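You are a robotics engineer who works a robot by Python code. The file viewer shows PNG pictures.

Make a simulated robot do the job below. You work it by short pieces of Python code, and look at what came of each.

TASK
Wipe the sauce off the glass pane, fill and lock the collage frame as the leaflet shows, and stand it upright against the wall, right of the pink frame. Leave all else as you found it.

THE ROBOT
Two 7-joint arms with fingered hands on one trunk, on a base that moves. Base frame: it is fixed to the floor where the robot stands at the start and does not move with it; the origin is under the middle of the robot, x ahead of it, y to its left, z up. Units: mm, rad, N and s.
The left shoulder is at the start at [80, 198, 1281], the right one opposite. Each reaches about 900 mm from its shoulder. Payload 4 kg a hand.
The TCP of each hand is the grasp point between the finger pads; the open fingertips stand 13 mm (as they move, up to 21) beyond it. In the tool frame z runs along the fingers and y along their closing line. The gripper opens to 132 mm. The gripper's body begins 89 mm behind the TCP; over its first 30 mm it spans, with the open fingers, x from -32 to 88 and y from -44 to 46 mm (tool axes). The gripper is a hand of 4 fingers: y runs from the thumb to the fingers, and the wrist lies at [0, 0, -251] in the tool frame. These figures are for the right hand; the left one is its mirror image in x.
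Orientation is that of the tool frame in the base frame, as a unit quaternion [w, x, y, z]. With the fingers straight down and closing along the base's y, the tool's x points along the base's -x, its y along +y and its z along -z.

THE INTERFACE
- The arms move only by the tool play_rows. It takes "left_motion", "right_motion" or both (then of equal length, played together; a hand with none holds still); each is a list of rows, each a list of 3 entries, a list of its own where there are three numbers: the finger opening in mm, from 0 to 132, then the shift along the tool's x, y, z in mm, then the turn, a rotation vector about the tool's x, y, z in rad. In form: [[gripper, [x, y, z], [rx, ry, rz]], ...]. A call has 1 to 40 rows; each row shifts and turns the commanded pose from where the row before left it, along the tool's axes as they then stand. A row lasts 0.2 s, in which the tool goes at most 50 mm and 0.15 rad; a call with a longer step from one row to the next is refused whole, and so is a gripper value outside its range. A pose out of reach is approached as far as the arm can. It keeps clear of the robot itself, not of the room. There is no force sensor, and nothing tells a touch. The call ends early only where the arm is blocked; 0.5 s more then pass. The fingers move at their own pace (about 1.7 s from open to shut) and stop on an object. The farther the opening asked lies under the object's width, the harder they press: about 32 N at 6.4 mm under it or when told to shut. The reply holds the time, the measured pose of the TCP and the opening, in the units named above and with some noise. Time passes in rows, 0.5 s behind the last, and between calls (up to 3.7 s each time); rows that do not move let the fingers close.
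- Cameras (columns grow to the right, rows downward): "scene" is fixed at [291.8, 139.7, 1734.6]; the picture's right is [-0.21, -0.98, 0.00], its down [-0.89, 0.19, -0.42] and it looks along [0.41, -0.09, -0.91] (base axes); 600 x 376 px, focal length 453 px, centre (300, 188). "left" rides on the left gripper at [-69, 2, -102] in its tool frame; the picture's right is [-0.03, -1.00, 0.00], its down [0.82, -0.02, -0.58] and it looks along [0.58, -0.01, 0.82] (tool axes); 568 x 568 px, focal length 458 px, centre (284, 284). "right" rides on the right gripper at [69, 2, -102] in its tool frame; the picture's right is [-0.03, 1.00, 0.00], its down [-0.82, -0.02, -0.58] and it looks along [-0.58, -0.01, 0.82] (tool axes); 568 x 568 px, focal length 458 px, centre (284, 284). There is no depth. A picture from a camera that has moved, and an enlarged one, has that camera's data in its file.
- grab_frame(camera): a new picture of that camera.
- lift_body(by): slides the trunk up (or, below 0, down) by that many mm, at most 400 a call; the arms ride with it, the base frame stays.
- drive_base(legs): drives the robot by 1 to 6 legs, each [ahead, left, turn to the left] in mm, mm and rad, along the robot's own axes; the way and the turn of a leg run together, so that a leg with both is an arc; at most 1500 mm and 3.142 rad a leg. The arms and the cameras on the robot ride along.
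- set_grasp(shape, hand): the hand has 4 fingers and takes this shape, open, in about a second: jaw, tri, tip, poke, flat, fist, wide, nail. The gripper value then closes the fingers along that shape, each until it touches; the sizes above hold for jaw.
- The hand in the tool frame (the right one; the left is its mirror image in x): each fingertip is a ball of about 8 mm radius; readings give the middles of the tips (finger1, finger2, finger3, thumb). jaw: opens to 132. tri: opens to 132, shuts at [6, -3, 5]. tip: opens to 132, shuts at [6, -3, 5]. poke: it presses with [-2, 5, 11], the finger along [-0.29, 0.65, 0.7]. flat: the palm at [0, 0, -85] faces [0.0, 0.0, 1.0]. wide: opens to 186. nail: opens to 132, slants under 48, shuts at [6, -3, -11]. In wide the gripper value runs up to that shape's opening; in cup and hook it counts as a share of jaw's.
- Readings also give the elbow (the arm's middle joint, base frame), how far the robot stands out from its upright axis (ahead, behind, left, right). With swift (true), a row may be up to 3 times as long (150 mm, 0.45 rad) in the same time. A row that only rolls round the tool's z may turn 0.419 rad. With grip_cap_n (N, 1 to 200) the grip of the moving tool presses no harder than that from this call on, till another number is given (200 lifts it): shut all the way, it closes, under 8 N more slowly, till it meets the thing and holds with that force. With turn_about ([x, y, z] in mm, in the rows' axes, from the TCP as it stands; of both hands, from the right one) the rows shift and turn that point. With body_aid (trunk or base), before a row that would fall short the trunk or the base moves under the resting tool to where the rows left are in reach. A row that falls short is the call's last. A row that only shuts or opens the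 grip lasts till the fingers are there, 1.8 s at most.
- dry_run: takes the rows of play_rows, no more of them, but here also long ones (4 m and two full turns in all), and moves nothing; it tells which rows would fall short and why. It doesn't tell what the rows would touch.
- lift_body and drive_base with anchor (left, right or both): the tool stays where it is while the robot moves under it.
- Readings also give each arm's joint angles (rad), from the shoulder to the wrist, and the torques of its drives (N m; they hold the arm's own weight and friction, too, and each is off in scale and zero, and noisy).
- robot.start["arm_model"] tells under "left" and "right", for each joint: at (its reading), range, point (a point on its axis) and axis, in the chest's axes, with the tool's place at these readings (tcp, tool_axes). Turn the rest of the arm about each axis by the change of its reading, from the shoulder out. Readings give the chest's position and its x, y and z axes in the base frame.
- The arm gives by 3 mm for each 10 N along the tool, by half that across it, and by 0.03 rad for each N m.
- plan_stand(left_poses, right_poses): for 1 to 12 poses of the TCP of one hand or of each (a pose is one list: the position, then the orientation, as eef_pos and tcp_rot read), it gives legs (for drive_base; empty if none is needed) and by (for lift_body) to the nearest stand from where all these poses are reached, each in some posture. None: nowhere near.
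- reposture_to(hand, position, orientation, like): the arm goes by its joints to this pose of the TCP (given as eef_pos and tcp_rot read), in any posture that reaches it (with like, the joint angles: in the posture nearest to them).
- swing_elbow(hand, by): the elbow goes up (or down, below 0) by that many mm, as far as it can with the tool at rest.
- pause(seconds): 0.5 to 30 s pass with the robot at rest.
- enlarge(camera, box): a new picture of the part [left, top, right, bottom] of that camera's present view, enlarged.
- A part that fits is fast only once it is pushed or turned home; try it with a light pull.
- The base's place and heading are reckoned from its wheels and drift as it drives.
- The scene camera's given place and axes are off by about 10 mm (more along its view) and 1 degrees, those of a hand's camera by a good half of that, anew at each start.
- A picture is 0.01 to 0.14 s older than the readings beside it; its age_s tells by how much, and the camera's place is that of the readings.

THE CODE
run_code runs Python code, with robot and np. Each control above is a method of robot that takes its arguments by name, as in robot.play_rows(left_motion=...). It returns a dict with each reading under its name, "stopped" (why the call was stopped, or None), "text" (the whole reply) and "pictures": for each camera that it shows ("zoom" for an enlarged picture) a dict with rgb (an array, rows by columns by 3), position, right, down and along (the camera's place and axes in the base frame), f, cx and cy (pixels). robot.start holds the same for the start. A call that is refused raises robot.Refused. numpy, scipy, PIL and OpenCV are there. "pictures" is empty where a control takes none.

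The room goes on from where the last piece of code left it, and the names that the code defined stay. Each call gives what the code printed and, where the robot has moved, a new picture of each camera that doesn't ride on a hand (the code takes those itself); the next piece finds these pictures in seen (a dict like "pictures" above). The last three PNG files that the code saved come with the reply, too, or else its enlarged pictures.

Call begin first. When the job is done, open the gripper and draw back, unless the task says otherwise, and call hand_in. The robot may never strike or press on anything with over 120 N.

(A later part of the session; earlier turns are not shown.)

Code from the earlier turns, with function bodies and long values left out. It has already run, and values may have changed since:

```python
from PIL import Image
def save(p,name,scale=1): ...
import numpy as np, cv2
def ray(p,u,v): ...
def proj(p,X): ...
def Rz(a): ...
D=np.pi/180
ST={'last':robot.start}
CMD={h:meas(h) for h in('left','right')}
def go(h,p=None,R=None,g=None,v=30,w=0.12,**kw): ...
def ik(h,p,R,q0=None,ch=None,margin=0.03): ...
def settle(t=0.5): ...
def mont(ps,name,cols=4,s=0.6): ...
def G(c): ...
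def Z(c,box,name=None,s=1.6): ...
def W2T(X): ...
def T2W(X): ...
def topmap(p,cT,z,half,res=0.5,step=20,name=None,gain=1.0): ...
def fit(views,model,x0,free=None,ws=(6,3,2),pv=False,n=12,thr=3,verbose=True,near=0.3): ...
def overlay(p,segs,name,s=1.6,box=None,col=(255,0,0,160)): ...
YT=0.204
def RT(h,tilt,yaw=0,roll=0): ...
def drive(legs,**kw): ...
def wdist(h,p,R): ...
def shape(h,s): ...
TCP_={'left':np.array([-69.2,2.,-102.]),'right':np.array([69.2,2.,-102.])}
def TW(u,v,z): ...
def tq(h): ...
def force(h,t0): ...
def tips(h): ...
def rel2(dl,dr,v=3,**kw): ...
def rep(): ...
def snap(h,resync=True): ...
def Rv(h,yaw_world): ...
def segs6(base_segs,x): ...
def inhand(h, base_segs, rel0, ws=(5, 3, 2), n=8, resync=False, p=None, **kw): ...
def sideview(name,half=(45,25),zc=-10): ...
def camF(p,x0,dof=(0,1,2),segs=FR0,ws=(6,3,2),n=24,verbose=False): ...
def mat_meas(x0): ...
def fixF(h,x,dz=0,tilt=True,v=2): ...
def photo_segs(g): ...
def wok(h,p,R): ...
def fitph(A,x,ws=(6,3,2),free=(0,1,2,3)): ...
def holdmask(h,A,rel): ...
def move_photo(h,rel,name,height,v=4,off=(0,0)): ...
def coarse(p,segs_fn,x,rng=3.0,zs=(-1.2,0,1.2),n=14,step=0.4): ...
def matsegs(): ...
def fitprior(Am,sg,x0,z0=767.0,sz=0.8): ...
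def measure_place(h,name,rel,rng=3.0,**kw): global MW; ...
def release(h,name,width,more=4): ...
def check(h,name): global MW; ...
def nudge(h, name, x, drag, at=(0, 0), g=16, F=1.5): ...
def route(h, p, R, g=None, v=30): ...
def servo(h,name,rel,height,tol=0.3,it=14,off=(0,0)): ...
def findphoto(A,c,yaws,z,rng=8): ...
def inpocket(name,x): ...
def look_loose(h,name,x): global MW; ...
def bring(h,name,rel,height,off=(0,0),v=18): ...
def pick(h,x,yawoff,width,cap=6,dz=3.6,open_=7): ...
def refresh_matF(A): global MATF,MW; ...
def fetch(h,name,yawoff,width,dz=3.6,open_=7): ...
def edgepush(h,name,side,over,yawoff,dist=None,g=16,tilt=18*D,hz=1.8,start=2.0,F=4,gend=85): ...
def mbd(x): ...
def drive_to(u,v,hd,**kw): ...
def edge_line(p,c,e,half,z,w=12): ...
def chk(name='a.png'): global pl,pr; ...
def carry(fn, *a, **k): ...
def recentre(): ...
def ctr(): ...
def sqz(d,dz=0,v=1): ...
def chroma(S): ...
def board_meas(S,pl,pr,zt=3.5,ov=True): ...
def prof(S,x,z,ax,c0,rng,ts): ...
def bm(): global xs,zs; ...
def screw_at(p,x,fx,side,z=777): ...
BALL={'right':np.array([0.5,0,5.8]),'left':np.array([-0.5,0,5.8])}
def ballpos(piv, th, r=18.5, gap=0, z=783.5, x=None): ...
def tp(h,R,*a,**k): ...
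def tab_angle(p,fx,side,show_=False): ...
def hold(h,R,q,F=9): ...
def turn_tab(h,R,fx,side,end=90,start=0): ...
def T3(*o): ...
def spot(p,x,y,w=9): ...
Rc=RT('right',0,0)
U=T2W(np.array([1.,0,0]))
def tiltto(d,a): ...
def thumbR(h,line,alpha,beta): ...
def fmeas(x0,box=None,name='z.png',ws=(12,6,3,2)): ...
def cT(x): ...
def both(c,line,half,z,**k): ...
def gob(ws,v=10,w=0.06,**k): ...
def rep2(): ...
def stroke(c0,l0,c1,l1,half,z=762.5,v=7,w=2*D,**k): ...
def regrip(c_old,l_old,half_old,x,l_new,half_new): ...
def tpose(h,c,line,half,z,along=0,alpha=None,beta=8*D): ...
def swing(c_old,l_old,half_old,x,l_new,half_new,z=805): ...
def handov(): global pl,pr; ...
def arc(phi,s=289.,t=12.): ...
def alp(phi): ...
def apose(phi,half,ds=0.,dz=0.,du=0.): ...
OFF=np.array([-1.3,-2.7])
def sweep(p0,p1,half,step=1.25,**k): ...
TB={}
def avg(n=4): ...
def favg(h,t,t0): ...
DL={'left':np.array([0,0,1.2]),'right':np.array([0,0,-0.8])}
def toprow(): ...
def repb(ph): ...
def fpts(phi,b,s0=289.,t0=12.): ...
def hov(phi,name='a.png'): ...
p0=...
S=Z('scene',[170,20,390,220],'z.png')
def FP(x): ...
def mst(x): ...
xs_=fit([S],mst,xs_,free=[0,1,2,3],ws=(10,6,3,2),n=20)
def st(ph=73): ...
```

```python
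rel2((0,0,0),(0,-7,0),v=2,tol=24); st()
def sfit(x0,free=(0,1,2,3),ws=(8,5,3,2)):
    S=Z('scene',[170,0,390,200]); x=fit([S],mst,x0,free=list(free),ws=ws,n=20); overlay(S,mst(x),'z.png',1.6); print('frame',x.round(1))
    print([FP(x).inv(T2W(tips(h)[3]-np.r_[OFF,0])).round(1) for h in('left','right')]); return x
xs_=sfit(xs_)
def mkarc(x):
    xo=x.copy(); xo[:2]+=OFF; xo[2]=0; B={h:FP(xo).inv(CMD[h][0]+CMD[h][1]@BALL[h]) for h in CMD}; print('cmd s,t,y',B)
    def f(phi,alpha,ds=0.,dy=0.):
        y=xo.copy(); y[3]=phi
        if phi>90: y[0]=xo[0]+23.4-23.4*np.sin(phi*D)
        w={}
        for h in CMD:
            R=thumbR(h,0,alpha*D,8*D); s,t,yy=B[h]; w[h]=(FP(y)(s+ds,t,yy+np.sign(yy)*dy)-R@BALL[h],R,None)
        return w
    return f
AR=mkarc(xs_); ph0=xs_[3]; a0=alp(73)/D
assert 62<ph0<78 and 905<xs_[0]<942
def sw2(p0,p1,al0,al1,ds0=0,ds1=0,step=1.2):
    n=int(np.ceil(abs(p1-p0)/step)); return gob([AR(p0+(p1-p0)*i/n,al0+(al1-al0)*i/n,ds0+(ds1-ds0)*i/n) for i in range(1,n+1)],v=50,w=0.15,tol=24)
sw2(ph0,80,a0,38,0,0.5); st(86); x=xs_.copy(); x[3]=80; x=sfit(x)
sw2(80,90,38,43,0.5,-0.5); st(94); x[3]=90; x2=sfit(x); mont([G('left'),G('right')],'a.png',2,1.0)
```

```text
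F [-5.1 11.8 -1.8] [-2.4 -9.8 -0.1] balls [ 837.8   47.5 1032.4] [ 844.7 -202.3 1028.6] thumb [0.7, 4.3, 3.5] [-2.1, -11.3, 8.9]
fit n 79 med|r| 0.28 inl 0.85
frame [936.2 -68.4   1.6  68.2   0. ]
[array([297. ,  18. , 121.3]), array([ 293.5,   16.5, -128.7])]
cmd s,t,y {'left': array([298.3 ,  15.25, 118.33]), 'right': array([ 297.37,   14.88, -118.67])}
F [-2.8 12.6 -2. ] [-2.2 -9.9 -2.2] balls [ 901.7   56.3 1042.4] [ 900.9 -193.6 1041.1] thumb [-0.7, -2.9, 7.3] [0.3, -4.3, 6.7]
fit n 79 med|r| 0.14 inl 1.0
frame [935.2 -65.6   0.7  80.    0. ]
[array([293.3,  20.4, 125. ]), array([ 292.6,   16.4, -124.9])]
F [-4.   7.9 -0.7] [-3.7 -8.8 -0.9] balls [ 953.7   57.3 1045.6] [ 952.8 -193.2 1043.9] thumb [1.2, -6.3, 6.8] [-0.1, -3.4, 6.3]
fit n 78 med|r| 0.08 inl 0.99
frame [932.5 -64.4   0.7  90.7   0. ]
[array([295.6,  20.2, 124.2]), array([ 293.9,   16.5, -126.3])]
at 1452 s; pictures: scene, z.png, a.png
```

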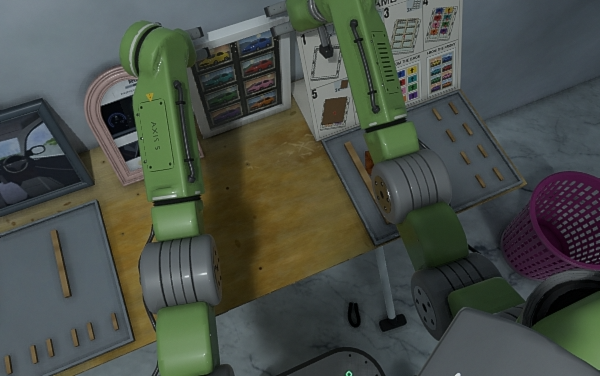

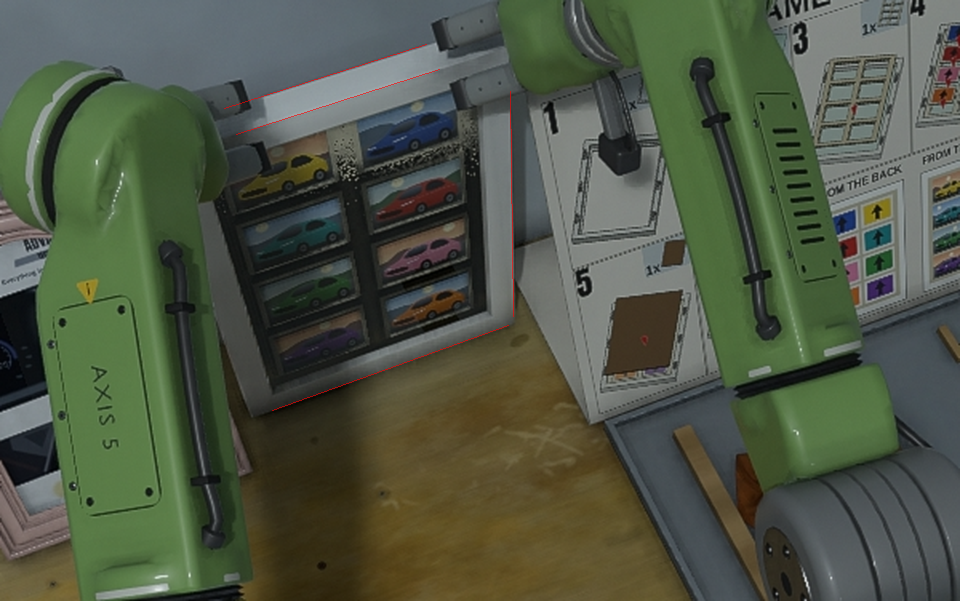

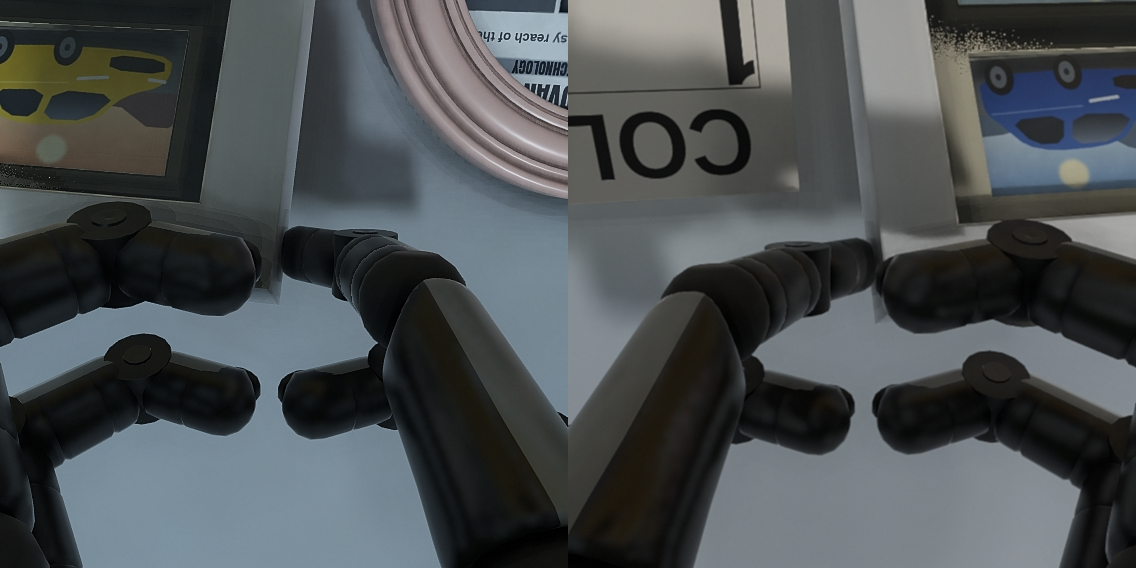

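```python
sw2(90,98.3,43,46,-0.5,-2.0,step=0.7); st(103); x=x2.copy(); x[3]=99; x3=sfit(x)
gob([AR(98.3,46*1.0,-2.0,dy=14)],v=1.5,tol=24); st(103); settle(1.0); x3=sfit(x3); mont([G('left'),G('right')],'a.png',2,1.0)
```

```text
F [-6.  15.8  0.3] [ -2.2 -13.5  -1. ] balls [ 997.2   54.9 1042.4] [ 996.  -195.2 1041.3] thumb [1.1, -1.1, 6.8] [-0.1, -3.4, 6.3]
fit n 78 med|r| 0.24 inl 0.97
frame [931.  -65.6   0.3  99.5   0. ]
[array([295.8,  19.7, 122.7]), array([ 294.3,   17.2, -127.3])]
F [-7.5  2.9 -0.2] [-5.2 -1.4 -0.6] balls [ 992.7   56.2 1046.9] [ 992.5 -197.7 1044.9] thumb [1.0, 5.4, 2.5] [0.5, 4.7, 2.6]
fit n 77 med|r| 0.19 inl 0.94
frame [931.9 -65.6   0.3 100.5   0. ]
[array([296.7,   9.6, 128.6]), array([ 295.3,    8.9, -133.6])]
at 1458 s; pictures: scene, z.png, a.png
```

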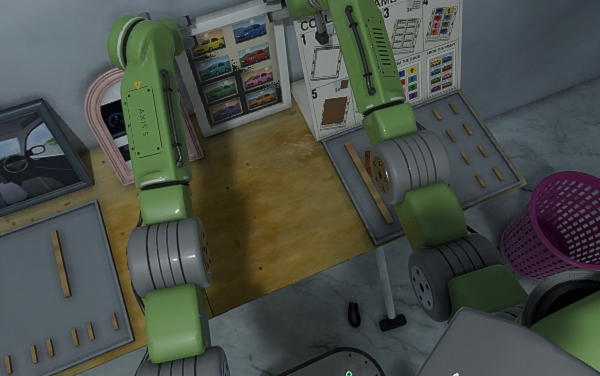

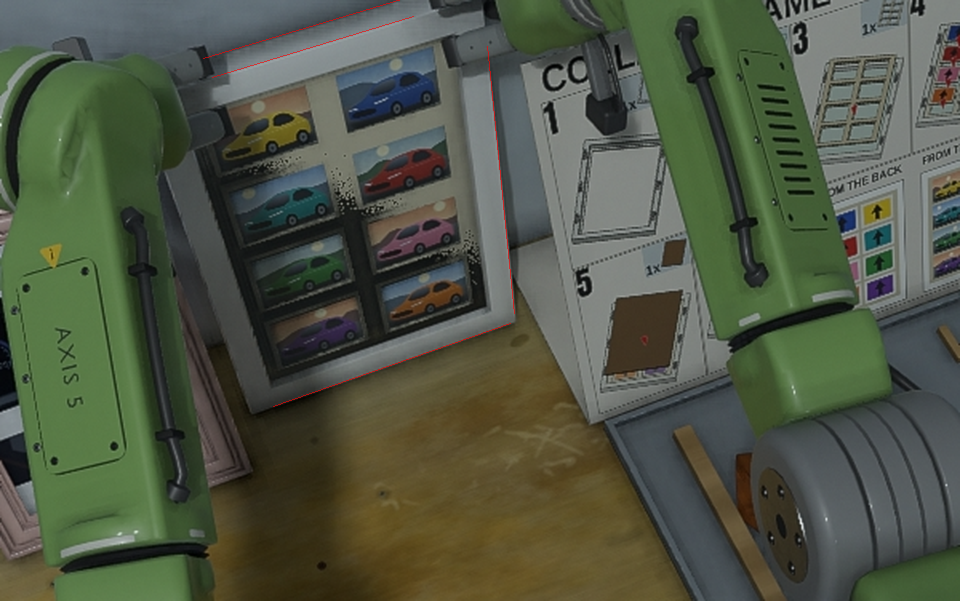

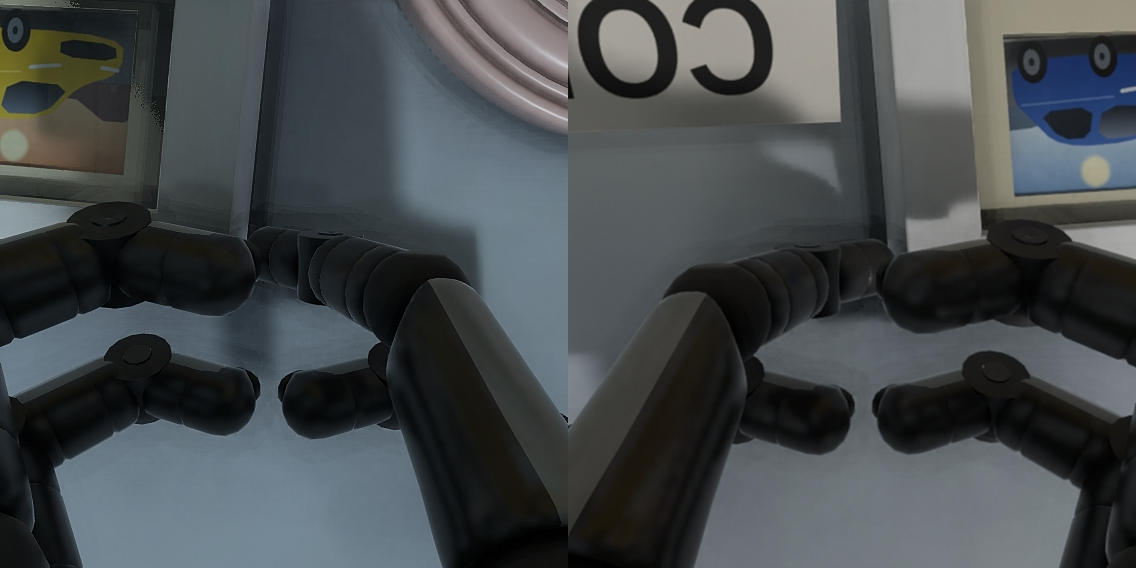

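```python
rel2((0,8,2),(0,-8,2),v=3,tol=15); rel2((-40,5,35),(-40,-5,35),v=8); rel2((-130,60,20),(-130,-60,20),v=20); settle(2.0)
print(ST['last']['left_fingertips'][3],ST['last']['right_fingertips'][3])
x4=sfit(x3); S=Z('scene',[160,0,320,150],'z.png',1.8); mont([G('left'),G('right')],'a.png',2,1.0)
```

```text
[-0.5, 0.3, 4.6] [-0.3, -0.5, 5.3]
fit n 77 med|r| 0.22 inl 0.97
frame [932.  -65.6   0.3 100.5   0. ]
[array([ 321.4, -167.4,  204.1]), array([ 321. , -167.4, -207.9])]
at 1465 s; pictures: scene, z.png, a.png
```

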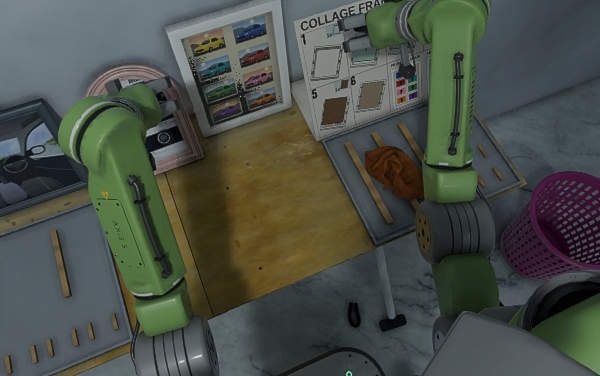

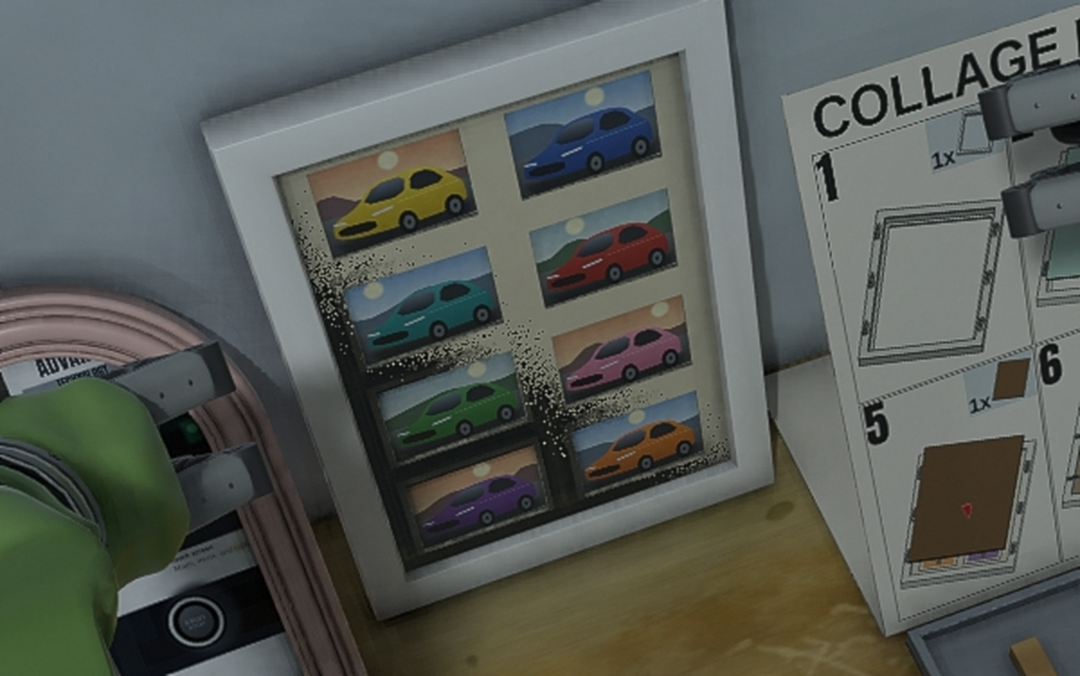

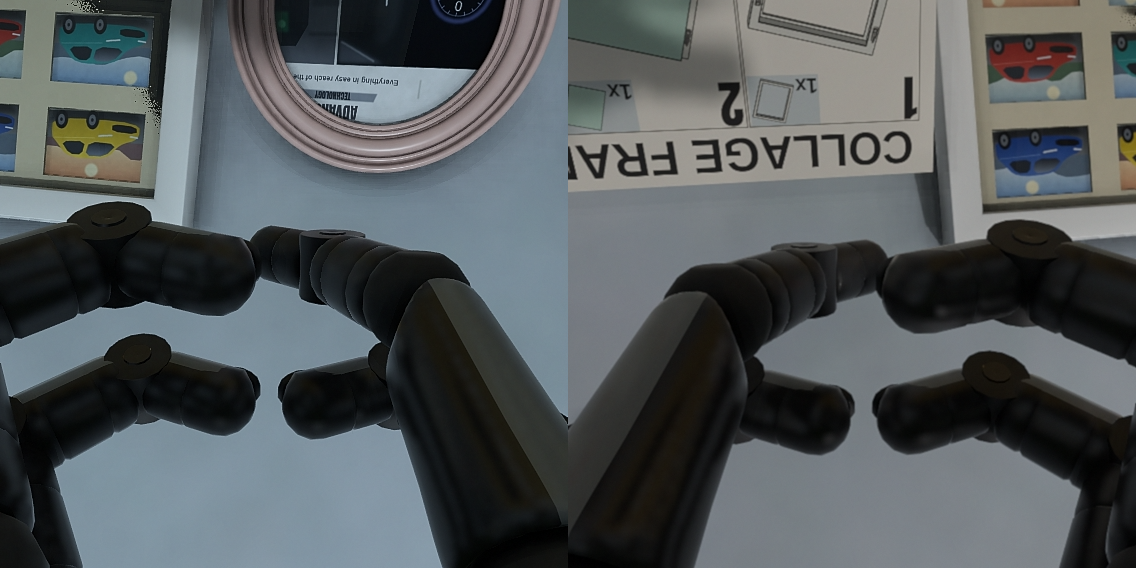

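```python
shape('left','fist'); print(ST['last']['left_fingertips'])
def sideR(beta,alpha): return tiltto(U,alpha*D)@tiltto(T2W(np.array([0,-1.,0])),beta*D)@Rv('left',YT-270*D)
def campose(c,R): return TW(*c)-R@TCP_['left']
for c,b,a in(((925,290,1200),35,12),((925,290,1200),35,25),((930,260,1180),40,20)):
    R=sideR(b,a); p=campose(c,R); q,e=ik('left',p,R); print(W2T(p).round(),W2T(p-251*R[:,2]).round(),round(e,1),np.round(wdist('left',p,R)),q.round(2))
```

```text
[[-18.1, -21.9, -9.0], [18.0, 3.1, 6.9], [17.9, -5.0, 7.6], [-8.9, 12.0, -6.9]]
[ 936.  175. 1158.] [ 893.  319. 1359.] 22.7 [673. 683.] [ 0.15  1.74 -0.21  0.33  1.3  -1.99 -2.55]
[ 945.  175. 1161.] [ 858.  319. 1347.] 0.4 [639. 648.] [ 0.16  1.73 -0.21  0.33  1.26 -1.85 -2.76]
[ 943.  141. 1149.] [ 878.  303. 1330.] 9.1 [656. 662.] [ 0.13  1.7  -0.21  0.33  1.33 -1.86 -2.7 ]
at 1467 s; pictures: scene
```

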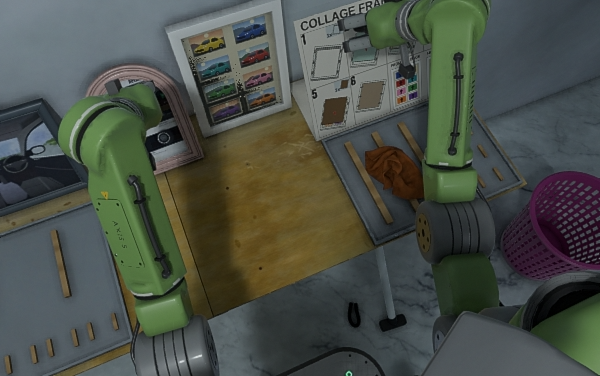

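```python
rel2((-40,40,60),(-50,0,30),v=20); drive([[68,0,0]])
R=sideR(35,18); go('left',TW(860,200,1180),R,v=15,w=0.1); go('left',campose((930,280,1190),R),R,v=12); settle()
p1=snap('left'); q=proj(p1,TW(1005,50,1020)); print(q,W2T(p1['position']))
Z1=Z('left',[q[0]-90,q[1]-90,q[0]+90,q[1]+90],'z.png',1.6); save(p1,'a.png',1.3)
```

```text
GUARD: wrist too near left [ 795.23  159.07 1141.72] (np.float64(390.15350018378655), np.float64(396.83696065209375))
Traceback (most recent call last):
  File "code199", line 1, in <module>
    rel2((-40,40,60),(-50,0,30),v=20); drive([[68,0,0]])
    ~~~~^^^^^^^^^^^^^^^^^^^^^^^^^^^^^
  File "code58", line 3, in rel2
    return go2((CMD['left'][0]+T2W(dl),None,None),(CMD['right'][0]+T2W(dr),None,None),v=v,**kw)
  File "code5", line 68, in go2
    def go2(l,r,v=30,w=0.12,**kw): return play(path_rows([{'left':l,'right':r}],v,w),**kw)
                                          ~~~~^^^^^^^^^^^^^^^^^^^^^^^^^^^^^^^^^^^^^^^^^^^^
  File "code36", line 13, in play
    if wok(h,p,R)<m0: print('GUARD: wrist too near',h,W2T(p),wdist(h,p,R)); raise Stop('guard')
                                                                            ^^^^^^^^^^^^^^^^^^^
Stop: guard
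at 1467 s; pictures: none, as the robot has not moved
```

```python
rel2((0,50,50),(0,0,35),v=20); drive([[68,0,0]])
R=sideR(35,18); go('left',TW(900,200,1170),R,v=15,w=0.1); go('left',campose((930,280,1190),R),R,v=12); settle()
p1=snap('left'); q=proj(p1,TW(1005,50,1020)); print(q,W2T(p1['position']))
Z1=Z('left',[q[0]-90,q[1]-90,q[0]+90,q[1]+90],'z.png',1.6); save(p1,'a.png',1.3)
```

```text
base T [213.06  22.4 ] heading rel -0.17188733853924554
[304.67 118.38] [ 932.08  283.66 1196.86]
at 1477 s; pictures: scene, z.png, a.png
```

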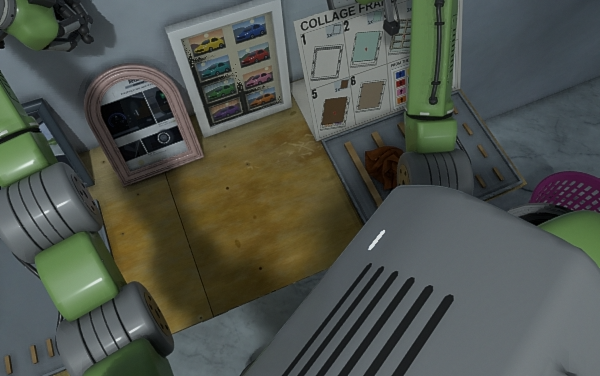

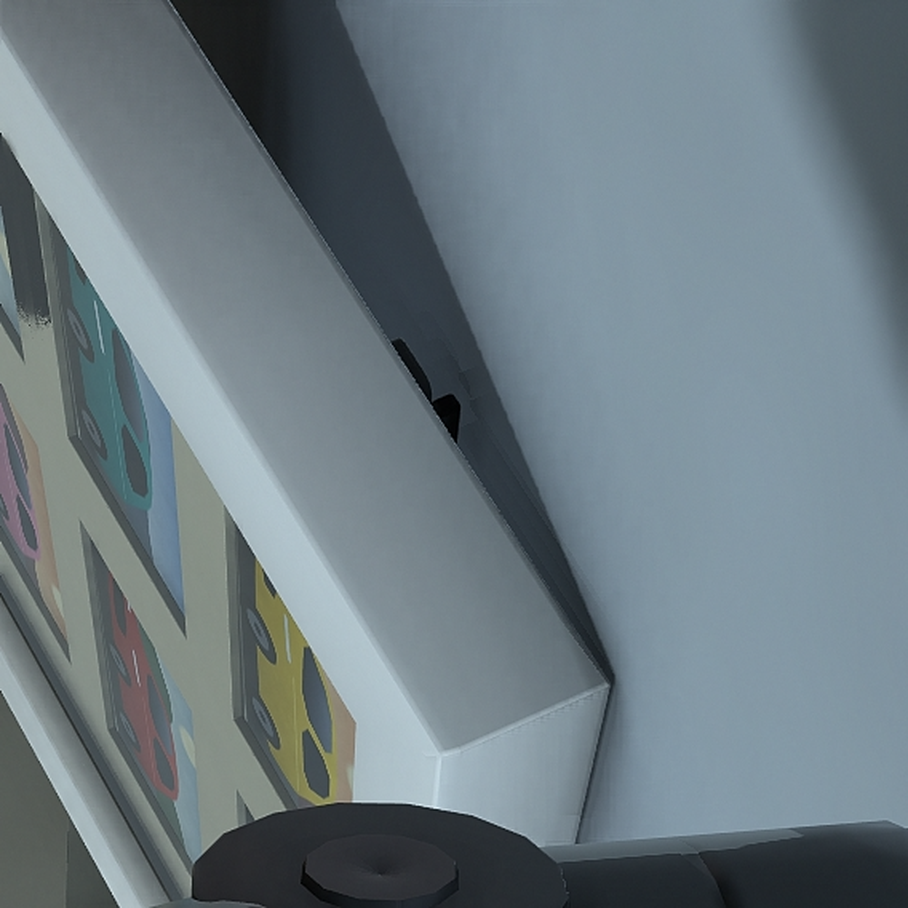

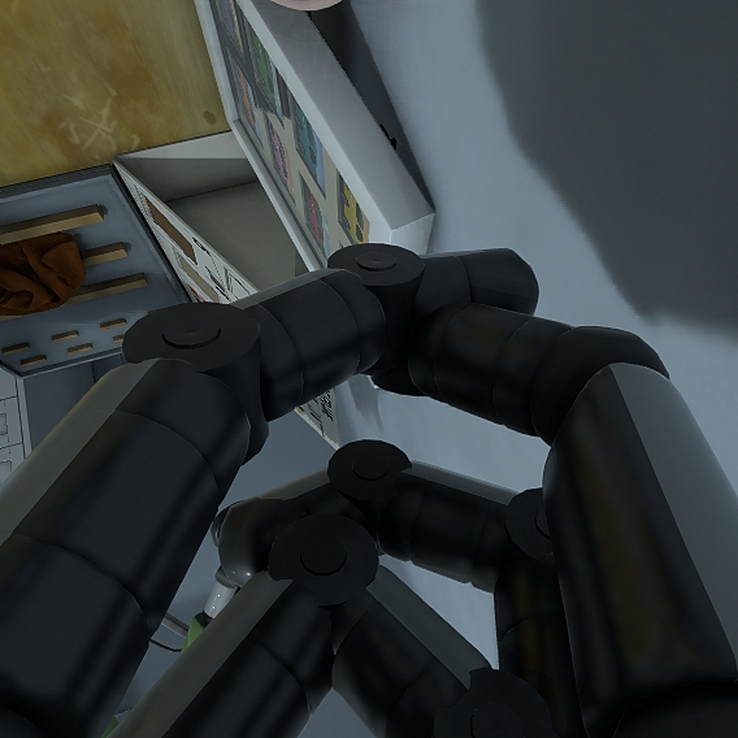

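```python
def mside(x):
    Q=FP(x); y=119.85
    return [(Q(200,0,y),Q(305,0,y),0),(Q(200,23.4,y),Q(235,23.4,y),0),(Q(270,23.4,y),Q(290,23.4,y),0),(Q(309.6,2,y),Q(309.6,21,y),0),(Q(309.6,0,y-2),Q(309.6,0,y-15),0)]
x=x4.copy(); c_obs=np.array([608,685])/1.6
X=FP(x)(309.6,23.4,119.85); print(proj(Z1,X),c_obs)
o,d=ray(Z1,*c_obs); dd=(o+d*((X-o)@d))-X; x[0]+=W2T(dd)[0]; x[1]+=W2T(dd)[1]; x[4]+=dd[2]; print(W2T(dd))
x=fit([Z1],mside,x,free=[0,4,3],ws=(4,3,2),n=20); print(x); Q=FP(x); overlay(Z1,mside(x),'z.png',1.6)
def ony(px,y):
    o,d=ray(Z1,px[0]/1.6,px[1]/1.6); a=Q.inv(o); b=Q.inv(o+d)-a; return (a+b*(y-a[2])/b[2]).round(1)
print('fin',[ony(p,104.5) for p in((453,393),(461,400))],'plate',[ony(p,117.5) for p in((402,339),(428,376))])
Z('left',[q[0]+5,q[1]+20,q[0]+55,q[1]+70],'b.png',1.4);
```

```text
[373.37 408.29] [380.   428.12]
[ 0.42 -1.85  3.31]
fit n 78 med|r| 0.11 inl 0.77
[931.56 -67.4    0.25 100.71   3.16]
fin [array([253.9,  33.7, 104.5]), array([255.4,  34.1, 104.5])] plate [array([253.2,  25.9, 117.5]), array([259.7,  26.1, 117.5])]
at 1477 s; pictures: z.png, b.png
```

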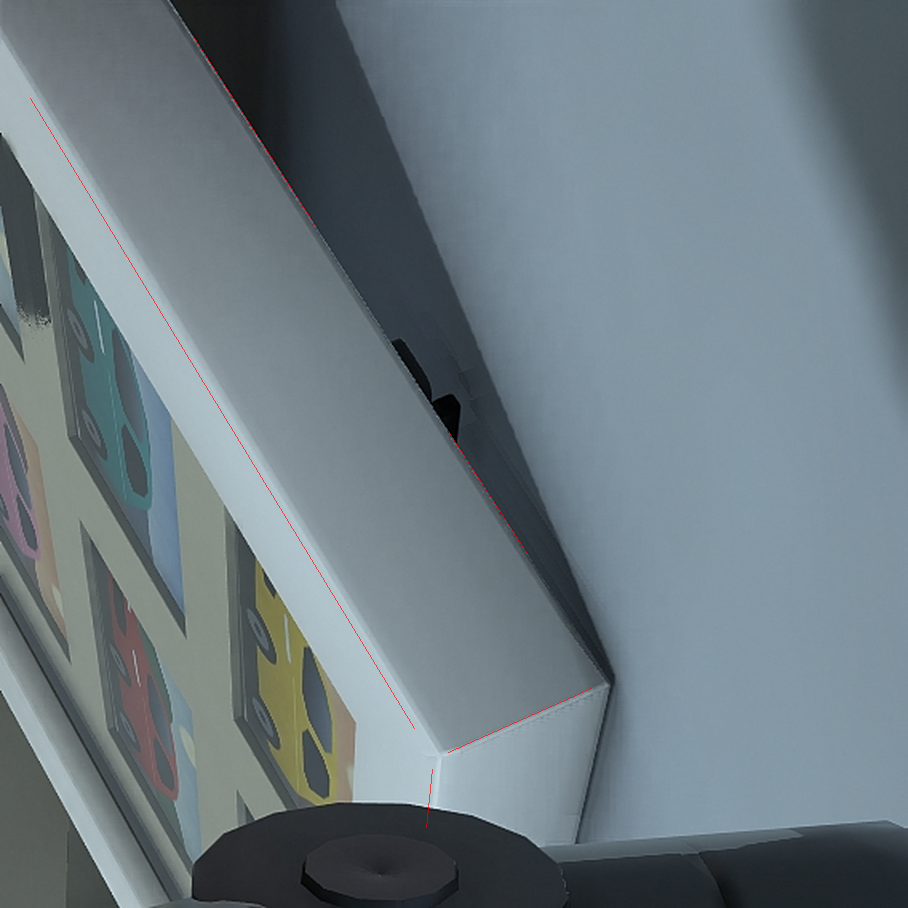

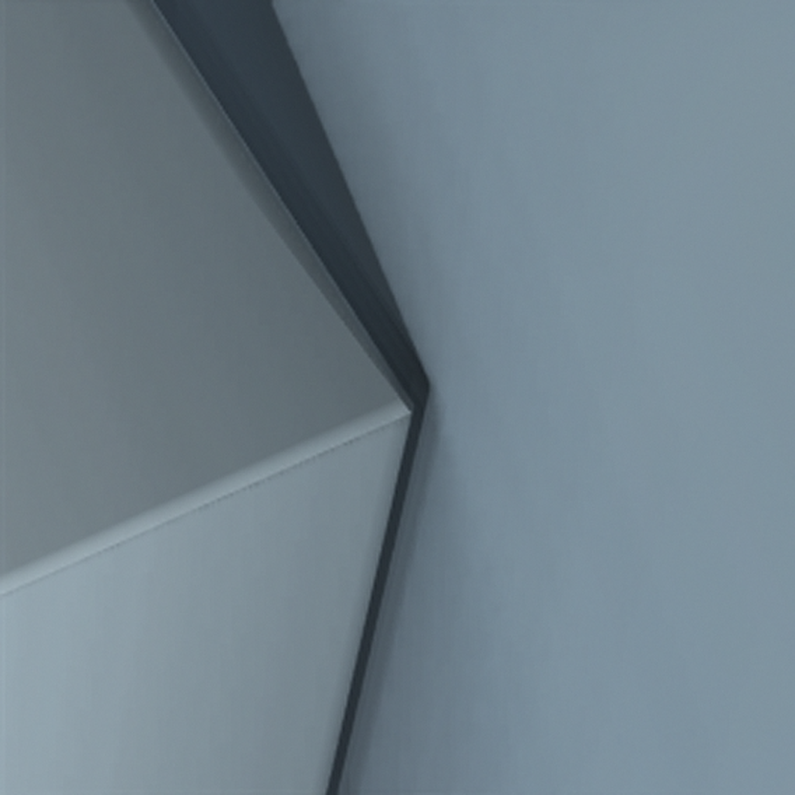

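```python
go('left',TW(890,190,1160),sideR(35,18),v=12); shape('left','poke')
AL=50
def spose(x,s,t,half,du=0.,dz=0.):
    xo=np.array(x,float); xo[:2]+=OFF; Q=FP(xo); w={}
    for h,sg in(('left',1),('right',-1)):
        R=thumbR(h,0,AL*D,8*D); w[h]=(Q(s,t,sg*half)+T2W(np.array([du,0,dz])+DL[h])-R@BALL[h],R,None)
    return w
DL={'left':np.zeros(3),'right':np.zeros(3)}
w=spose(x4,285,11.7,150,du=-70,dz=70); go('left',*w['left'][:2],v=15,w=0.1); go('right',*w['right'][:2],v=15,w=0.1)
gob([spose(x4,285,11.7,138,du=-35,dz=30)],v=8); settle(3)
x4=sfit(x4); pl=snap('left'); pr=snap('right')
def mtop(x,sg):
    Q=FP(x); return [(Q(309.6,0,sg*119.85),Q(200,0,sg*119.85),0),(Q(309.6,0,sg*119.85),Q(309.6,0,sg*60),0),(Q(309.6,23.4,sg*119.85),Q(200,23.4,sg*119.85),0),(Q(309.6,23.4,sg*119.85),Q(309.6,0,sg*119.85),0)]
xo=x4.copy(); xo[:2]+=OFF
Image.fromarray(np.hstack([np.asarray(overlay(p,mtop(xo,s),None,1.3)) for p,s in((pl,1),(pr,-1))])).save('a.png')
```

```text
fit n 77 med|r| 0.2 inl 0.94
frame [931.9 -65.6   0.3 100.5   0. ]
[array([308.1, -30.8, 137.8]), array([ 309.2,  -29.4, -139.4])]
at 1490 s; pictures: scene, z.png, a.png
```

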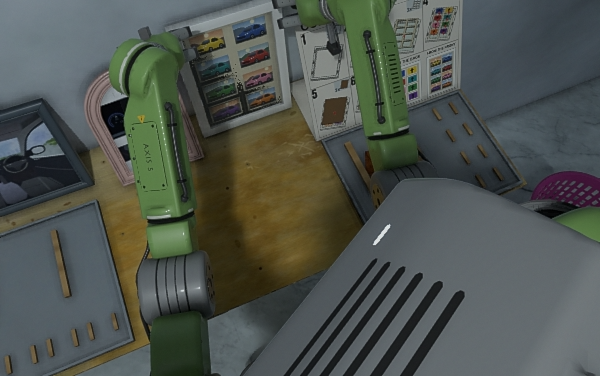

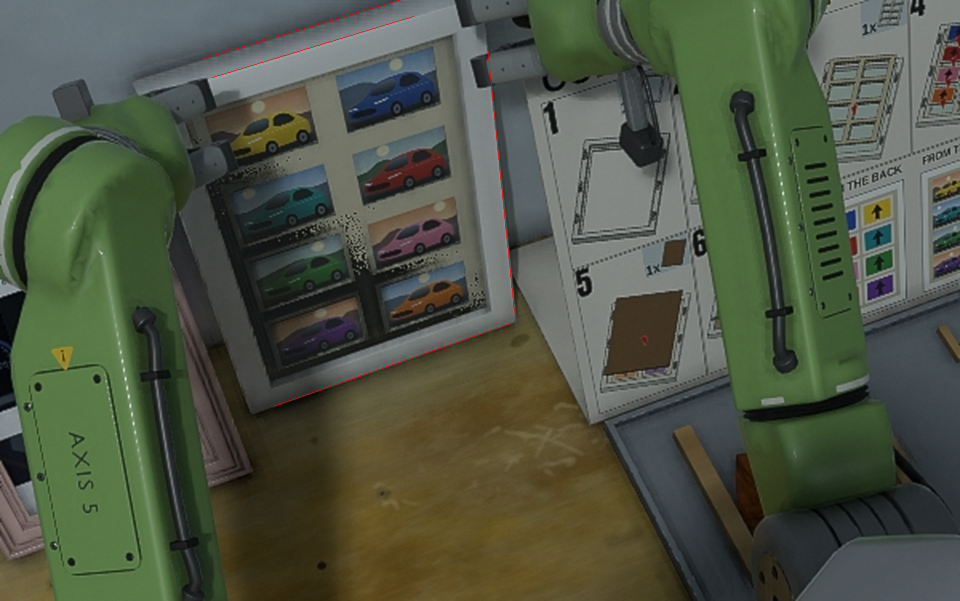

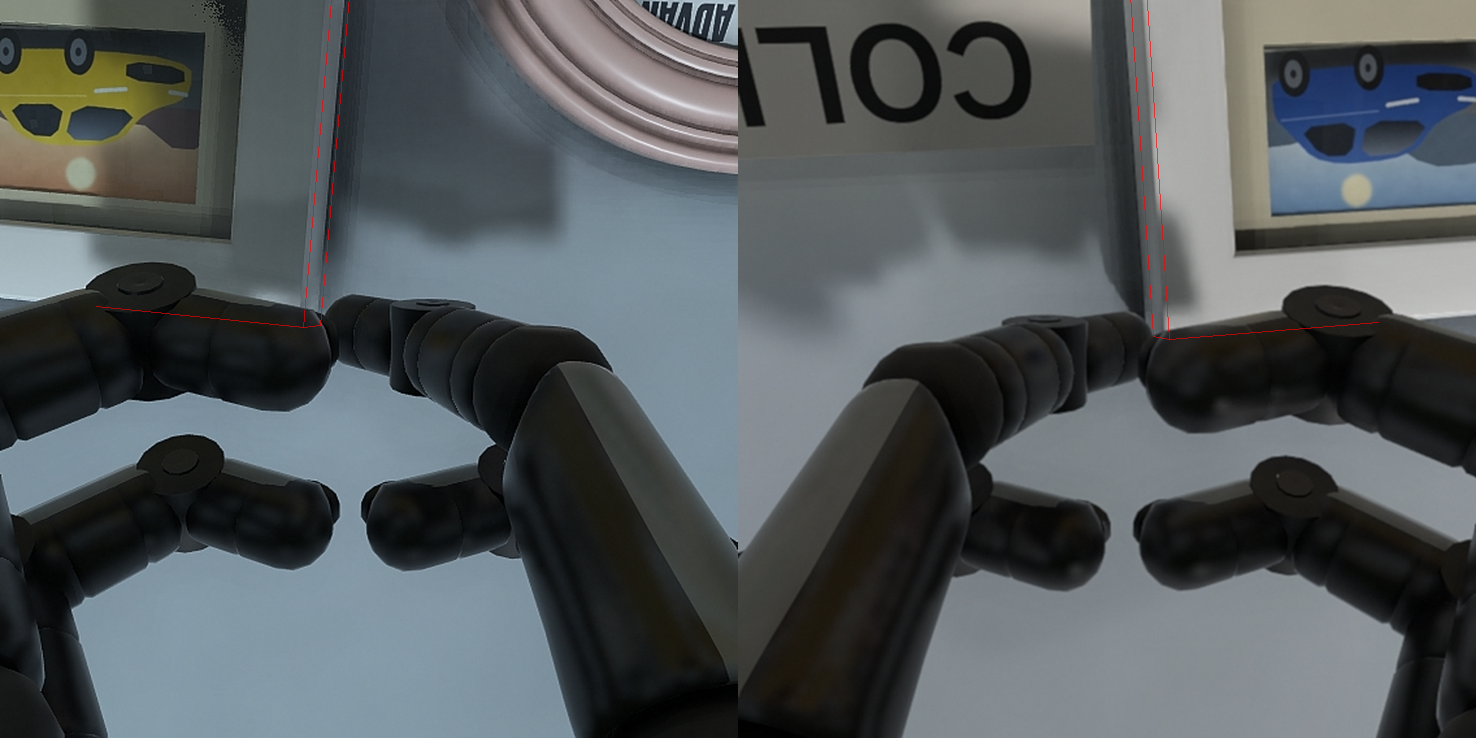

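```python
OFF=np.array([-0.8,-2.4])
def xat(x,phi):
    y=np.array(x,float); y[2]=0; piv=x[0]+23.4*np.sin(x[3]*D) if x[3]>90 else x[0]+23.4
    y[3]=phi; y[0]=piv-23.4*np.sin(phi*D) if phi>90 else piv-23.4; return y
# unloaded torques at the vertical pose, taken in front of the frame
gob([spose(xat(x4,90.3),285,11,136)],v=6); A90=avg(3)
gob([spose(xat(x4,100.5),285,11,134)],v=4); A0=avg(3); tl0,tr0=A0['left'][0],A0['right'][0]
gob([spose(xat(x4,100.5),285,11,124)],v=2,tol=24); rep2()
gob([spose(xat(x4,100.5),285,11,117)],v=1.5,tol=24); settle(0.5); rep2(); x=sfit(x4)
assert force('left',tl0)[1]>10
gob([spose(xat(x4,ph),285,11,117) for ph in np.linspace(100.5,90.3,12)[1:]],v=50,w=0.15,tol=24)
tl0,tr0=A90['left'][0],A90['right'][0]; rep2(); x5=sfit(xat(x4,90.3))
```

```text
F [-0.79  0.92  0.57] [-1.6  -3.91  0.83] balls [ 993.4   57.3 1033.3] [ 994.4 -196.4 1034.1] thumb [0.1, -1.3, 5.3] [0.1, -2.7, 6.6]
F [ 2.23 10.53 -0.27] [  1.24 -14.56  -0.14] balls [ 995.6   55.1 1033. ] [ 995.5 -194.3 1033.9] thumb [-0.5, -3.0, 6.7] [0.1, -2.9, 6.9]
fit n 76 med|r| 0.21 inl 0.89
frame [931.4 -64.6   0.2 100.6   0. ]
[array([285.9,  12.7, 122. ]), array([ 286.7,   11.8, -127.4])]
F [-2.08 17.67 -0.14] [ -2.81 -18.9    0.27] balls [ 945.1   57.1 1036.8] [ 943.  -194.3 1036.6] thumb [0.2, -0.8, 6.5] [0.8, -0.4, 4.6]
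fit n 79 med|r| 0.06 inl 0.99
frame [931.  -63.1  -0.1  90.4   0. ]
[array([286.7,  12.5, 122.6]), array([ 286.5,   10.8, -128.8])]
at 1503 s; pictures: scene, z.png
```

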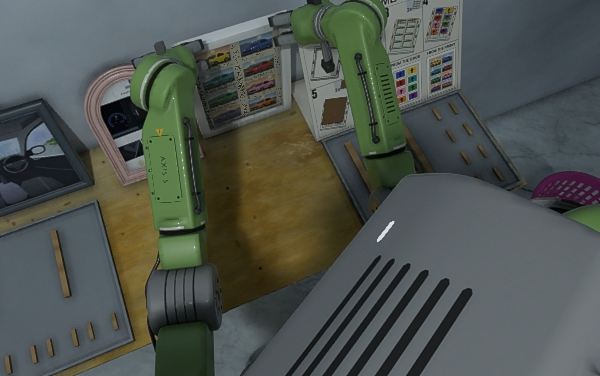

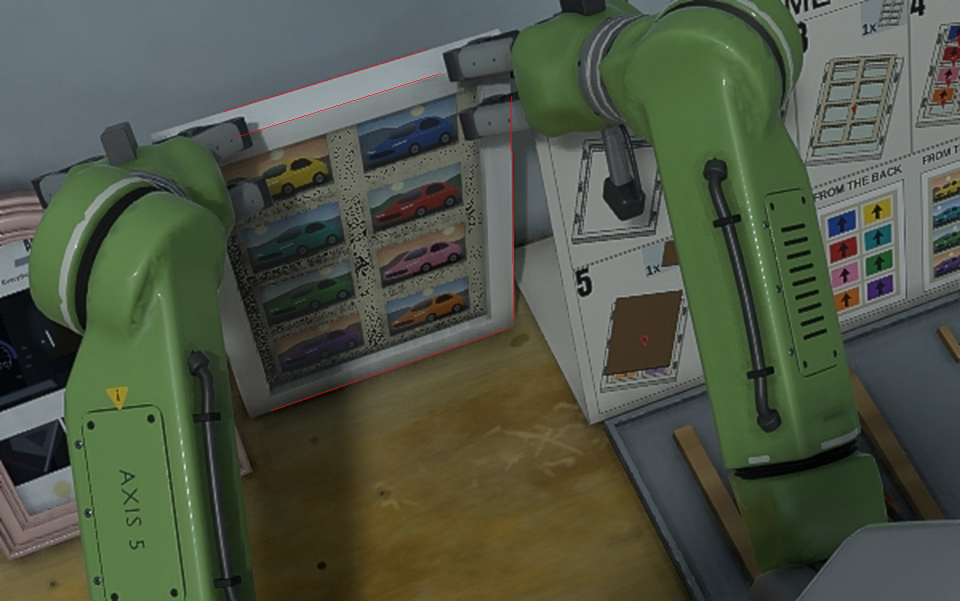

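```python
xa=xat(x4,90.3); xb_=xa.copy(); xb_[0]-=13; xb_[1]-=2.5
gob([spose(xa,285,11,116,dz=4.5)],v=1.5,tol=24); rep2()
gob([spose(xb_,285,11,116,dz=4.5)],v=2.2,tol=24); rep2()
gob([spose(xb_,285,11,116,dz=-0.3)],v=1.2,tol=24); rep2()
x6=sfit(xb_)
assert 912<x6[0]<934 and 87<x6[3]<93
AR=mkarc(x6); psi=np.degrees(np.arcsin((1011.5-x6[0]-23.4)/309.6)); print('psi',psi)
sw2(x6[3],90+psi-0.5,AL,AL,0,-0.5,step=0.9); tl0,tr0=A0['left'][0],A0['right'][0]; rep2(); x7=sfit(xat(x6,90+psi-0.5))
gob([AR(90+psi-0.5,AL,-0.5,dy=19)],v=2,tol=24); settle(1.0); rep2(); x7=sfit(x7)
```

```text
F [ 2.16 18.1  -4.05] [  1.98 -19.53  -3.83] balls [ 944.2   55.9 1035.3] [ 943.1 -193.9 1035.7] thumb [-1.1, -0.8, 6.1] [1.2, -1.4, 6.0]
F [ 3.81 19.34 -4.24] [  4.78 -20.33  -4.81] balls [ 931.8   55.5 1037.1] [ 931.7 -193.4 1038.2] thumb [-0.4, -2.2, 6.3] [-0.1, 2.5, 5.7]
F [-1.94 15.63 -1.15] [ -0.99 -13.86   3.29] balls [ 928.9   47.7 1037. ] [ 934.9 -201.9 1035.7] thumb [0.0, 4.2, 3.4] [-1.0, -10.5, 8.6]
fit n 79 med|r| 0.06 inl 0.99
frame [913.8 -71.8   1.5  91.4   0. ]
[array([286.8,  12.1, 121.5]), array([ 285.5,   11.4, -128.2])]
cmd s,t,y {'left': array([284.52,  10.24, 119.75]), 'right': array([ 284.52,   10.24, -112.25])}
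psi 13.884964915628212
F [ 3.82 15.68  0.29] [  7.83 -20.    -0.56] balls [ 991.5   53.  1031.3] [ 990.6 -197.8 1029.9] thumb [0.3, -1.9, 6.5] [0.2, -2.1, 6.0]
fit n 78 med|r| 0.25 inl 0.99
frame [912.2 -67.4   0.5 103.9   0. ]
[array([287.1,  12.4, 122.2]), array([ 285.1,    9.9, -128.6])]
F [ 0.5  -0.08  0.1 ] [ 1.59 -0.09 -0.42] balls [ 989.1   62.8 1032.8] [ 988.2 -205.6 1033.1] thumb [0.5, 1.2, 5.9] [0.1, 0.2, 4.9]
fit n 78 med|r| 0.24 inl 0.94
frame [911.6 -65.2   0.  104.4   0. ]
[array([287.7,   7.2, 130.4]), array([ 287.8,    6. , -138. ])]
at 1515 s; pictures: scene, z.png
```

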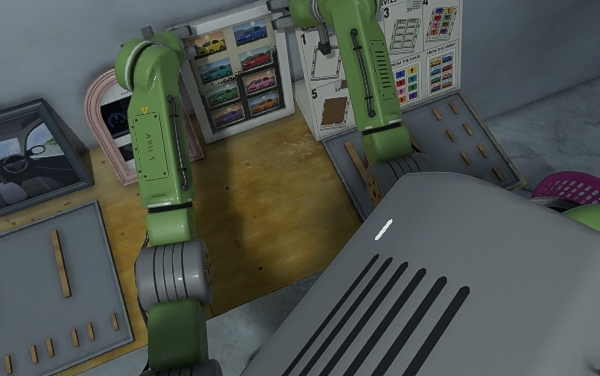

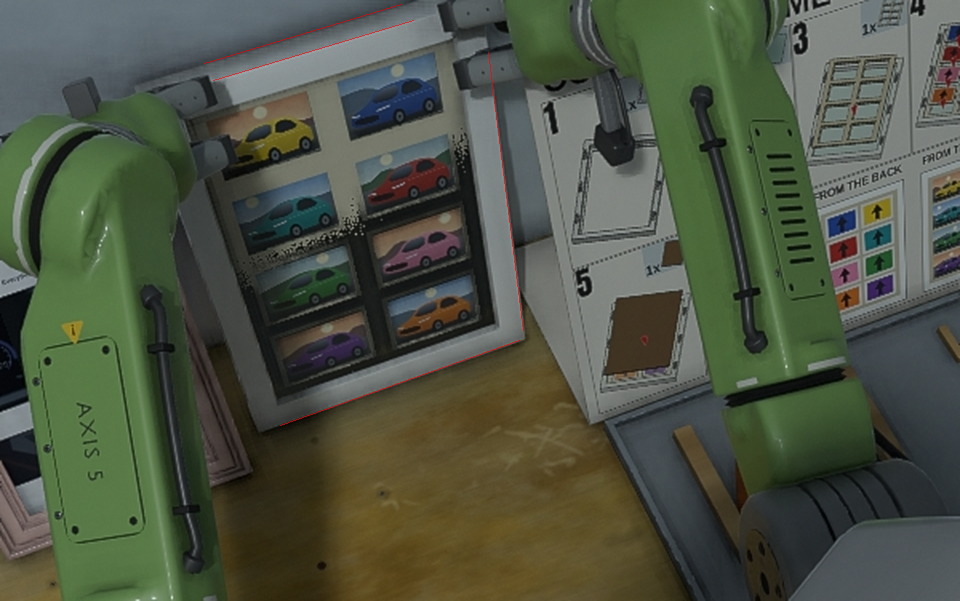

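```python
rel2((0,5,4),(0,-3,4),v=3); rel2((-40,8,38),(-40,-8,38),v=8); rel2((-60,80,40),(-50,0,20),v=20); settle(2.0)
x8=sfit(x7)
Rp=thumbR('right',0,35*D,0)
def bp(u,z): return TW(u+OFF[0],x8[1]+OFF[1],z)-Rp@BALL['right']
uf=x8[0]+ (764-755.8)*np.tan((x8[3]-90)*D)-8.3
go('right',bp(860,1000),Rp,v=15); go('right',bp(uf-25,830),Rp,v=15); go('right',bp(uf-8,764),Rp,v=8); settle(0.5); t0=tq('right'); a=G('right')
for d in(-2,1,3.5,6,8):
    go('right',bp(uf+d,764),Rp,v=1.2); settle(0.5); print(d,force('right',t0),tips('right')[3].round(1))
    S=Z('scene',[170,0,390,200]); x9=fit([S],mst,x8,free=[0,2,3],ws=(6,3,2),n=20,verbose=False); print(x9.round(1))
    if x9[3]<103.4: break
go('right',bp(uf-15,770),Rp,v=4); go('right',bp(820,900),Rp,v=15); go('right',TW(800,-200,1000),Rp,v=20); settle(1); x9=sfit(x9)
```

```text
fit n 79 med|r| 0.24 inl 0.91
frame [911.6 -65.2   0.  104.4   0. ]
[array([ 339.4, -109.6,  224.8]), array([ 325.2,  -94.6, -149. ])]
-2 [-7.28 -1.78  4.31] [905.  -67.7 765.9]
[912.1 -65.2   0.1 104.3   0. ]
1 [-4.75 -0.42  1.58] [905.5 -66.1 764.7]
[915.  -65.2   0.3 103.7   0. ]
3.5 [-4.92  0.51  1.38] [907.6 -67.4 766.2]
[917.2 -65.2   0.4 103.3   0. ]
GUARD: wrist too near right [ 810.86 -111.73  936.69] (np.float64(377.27646074420323), np.float64(396.0171519816043))
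Traceback (most recent call last):
  File "code205", line 11, in <module>
    go('right',bp(uf-15,770),Rp,v=4); go('right',bp(820,900),Rp,v=15); go('right',TW(800,-200,1000),Rp,v=20); settle(1); x9=sfit(x9)
                                                                       ~~^^^^^^^^^^^^^^^^^^^^^^^^^^^^^^^^^^^
  File "code5", line 66, in go
    def go(h,p=None,R=None,g=None,v=30,w=0.12,**kw): return play(path_rows([{h:(p,R,g)}],v,w),**kw)
                                                            ~~~~^^^^^^^^^^^^^^^^^^^^^^^^^^^^^^^^^^^
  File "code36", line 13, in play
    if wok(h,p,R)<m0: print('GUARD: wrist too near',h,W2T(p),wdist(h,p,R)); raise Stop('guard')
                                                                            ^^^^^^^^^^^^^^^^^^^
Stop: guard
at 1539 s; pictures: scene, z.png
```

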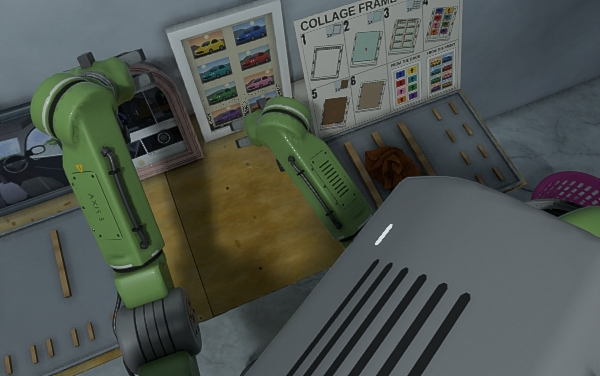

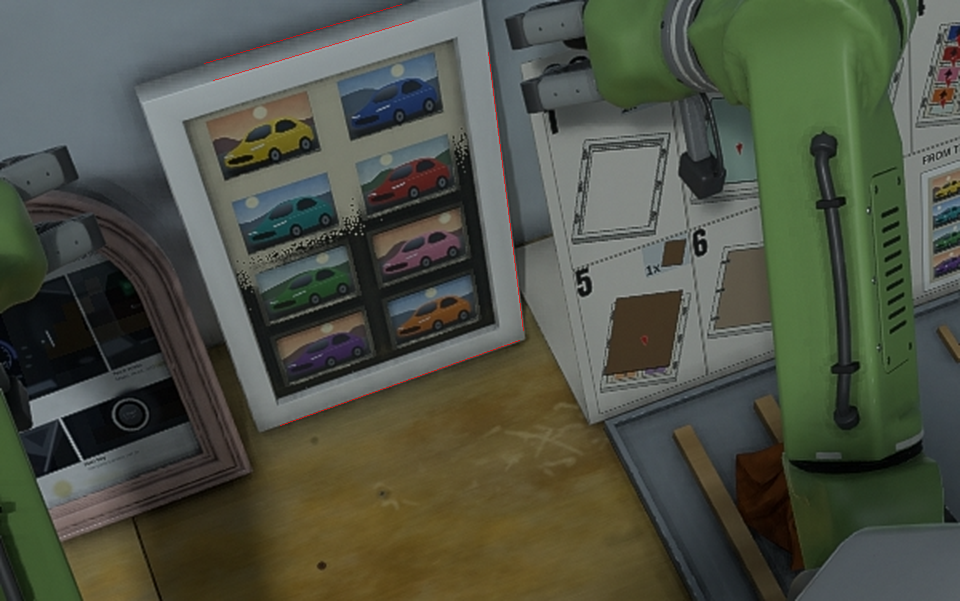

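```python
drive([[-95,0,0]]); x9=sfit(x9)
go('right',TW(700,-150,940),RT('right',0,110*D),v=15,w=0.1); shape('right','jaw')
go('right',TW(660,-340,930),Rc,v=20,g=105); settle(); pr=snap('right'); save(pr,'a.png',1.3); topmap(pr,(660,-345),785,(130,130),0.5,20,'b.png');
```

```text
base T [122.44  23.69] heading rel -0.2291831180523279
fit n 78 med|r| 0.25 inl 0.92
frame [916.9 -64.6   0.  103.4   0. ]
[array([ 320.8, -199.2,  222.5]), array([ 100.2, -218. ,   -0.8])]
at 1551 s; pictures: scene, z.png, a.png, b.png
```

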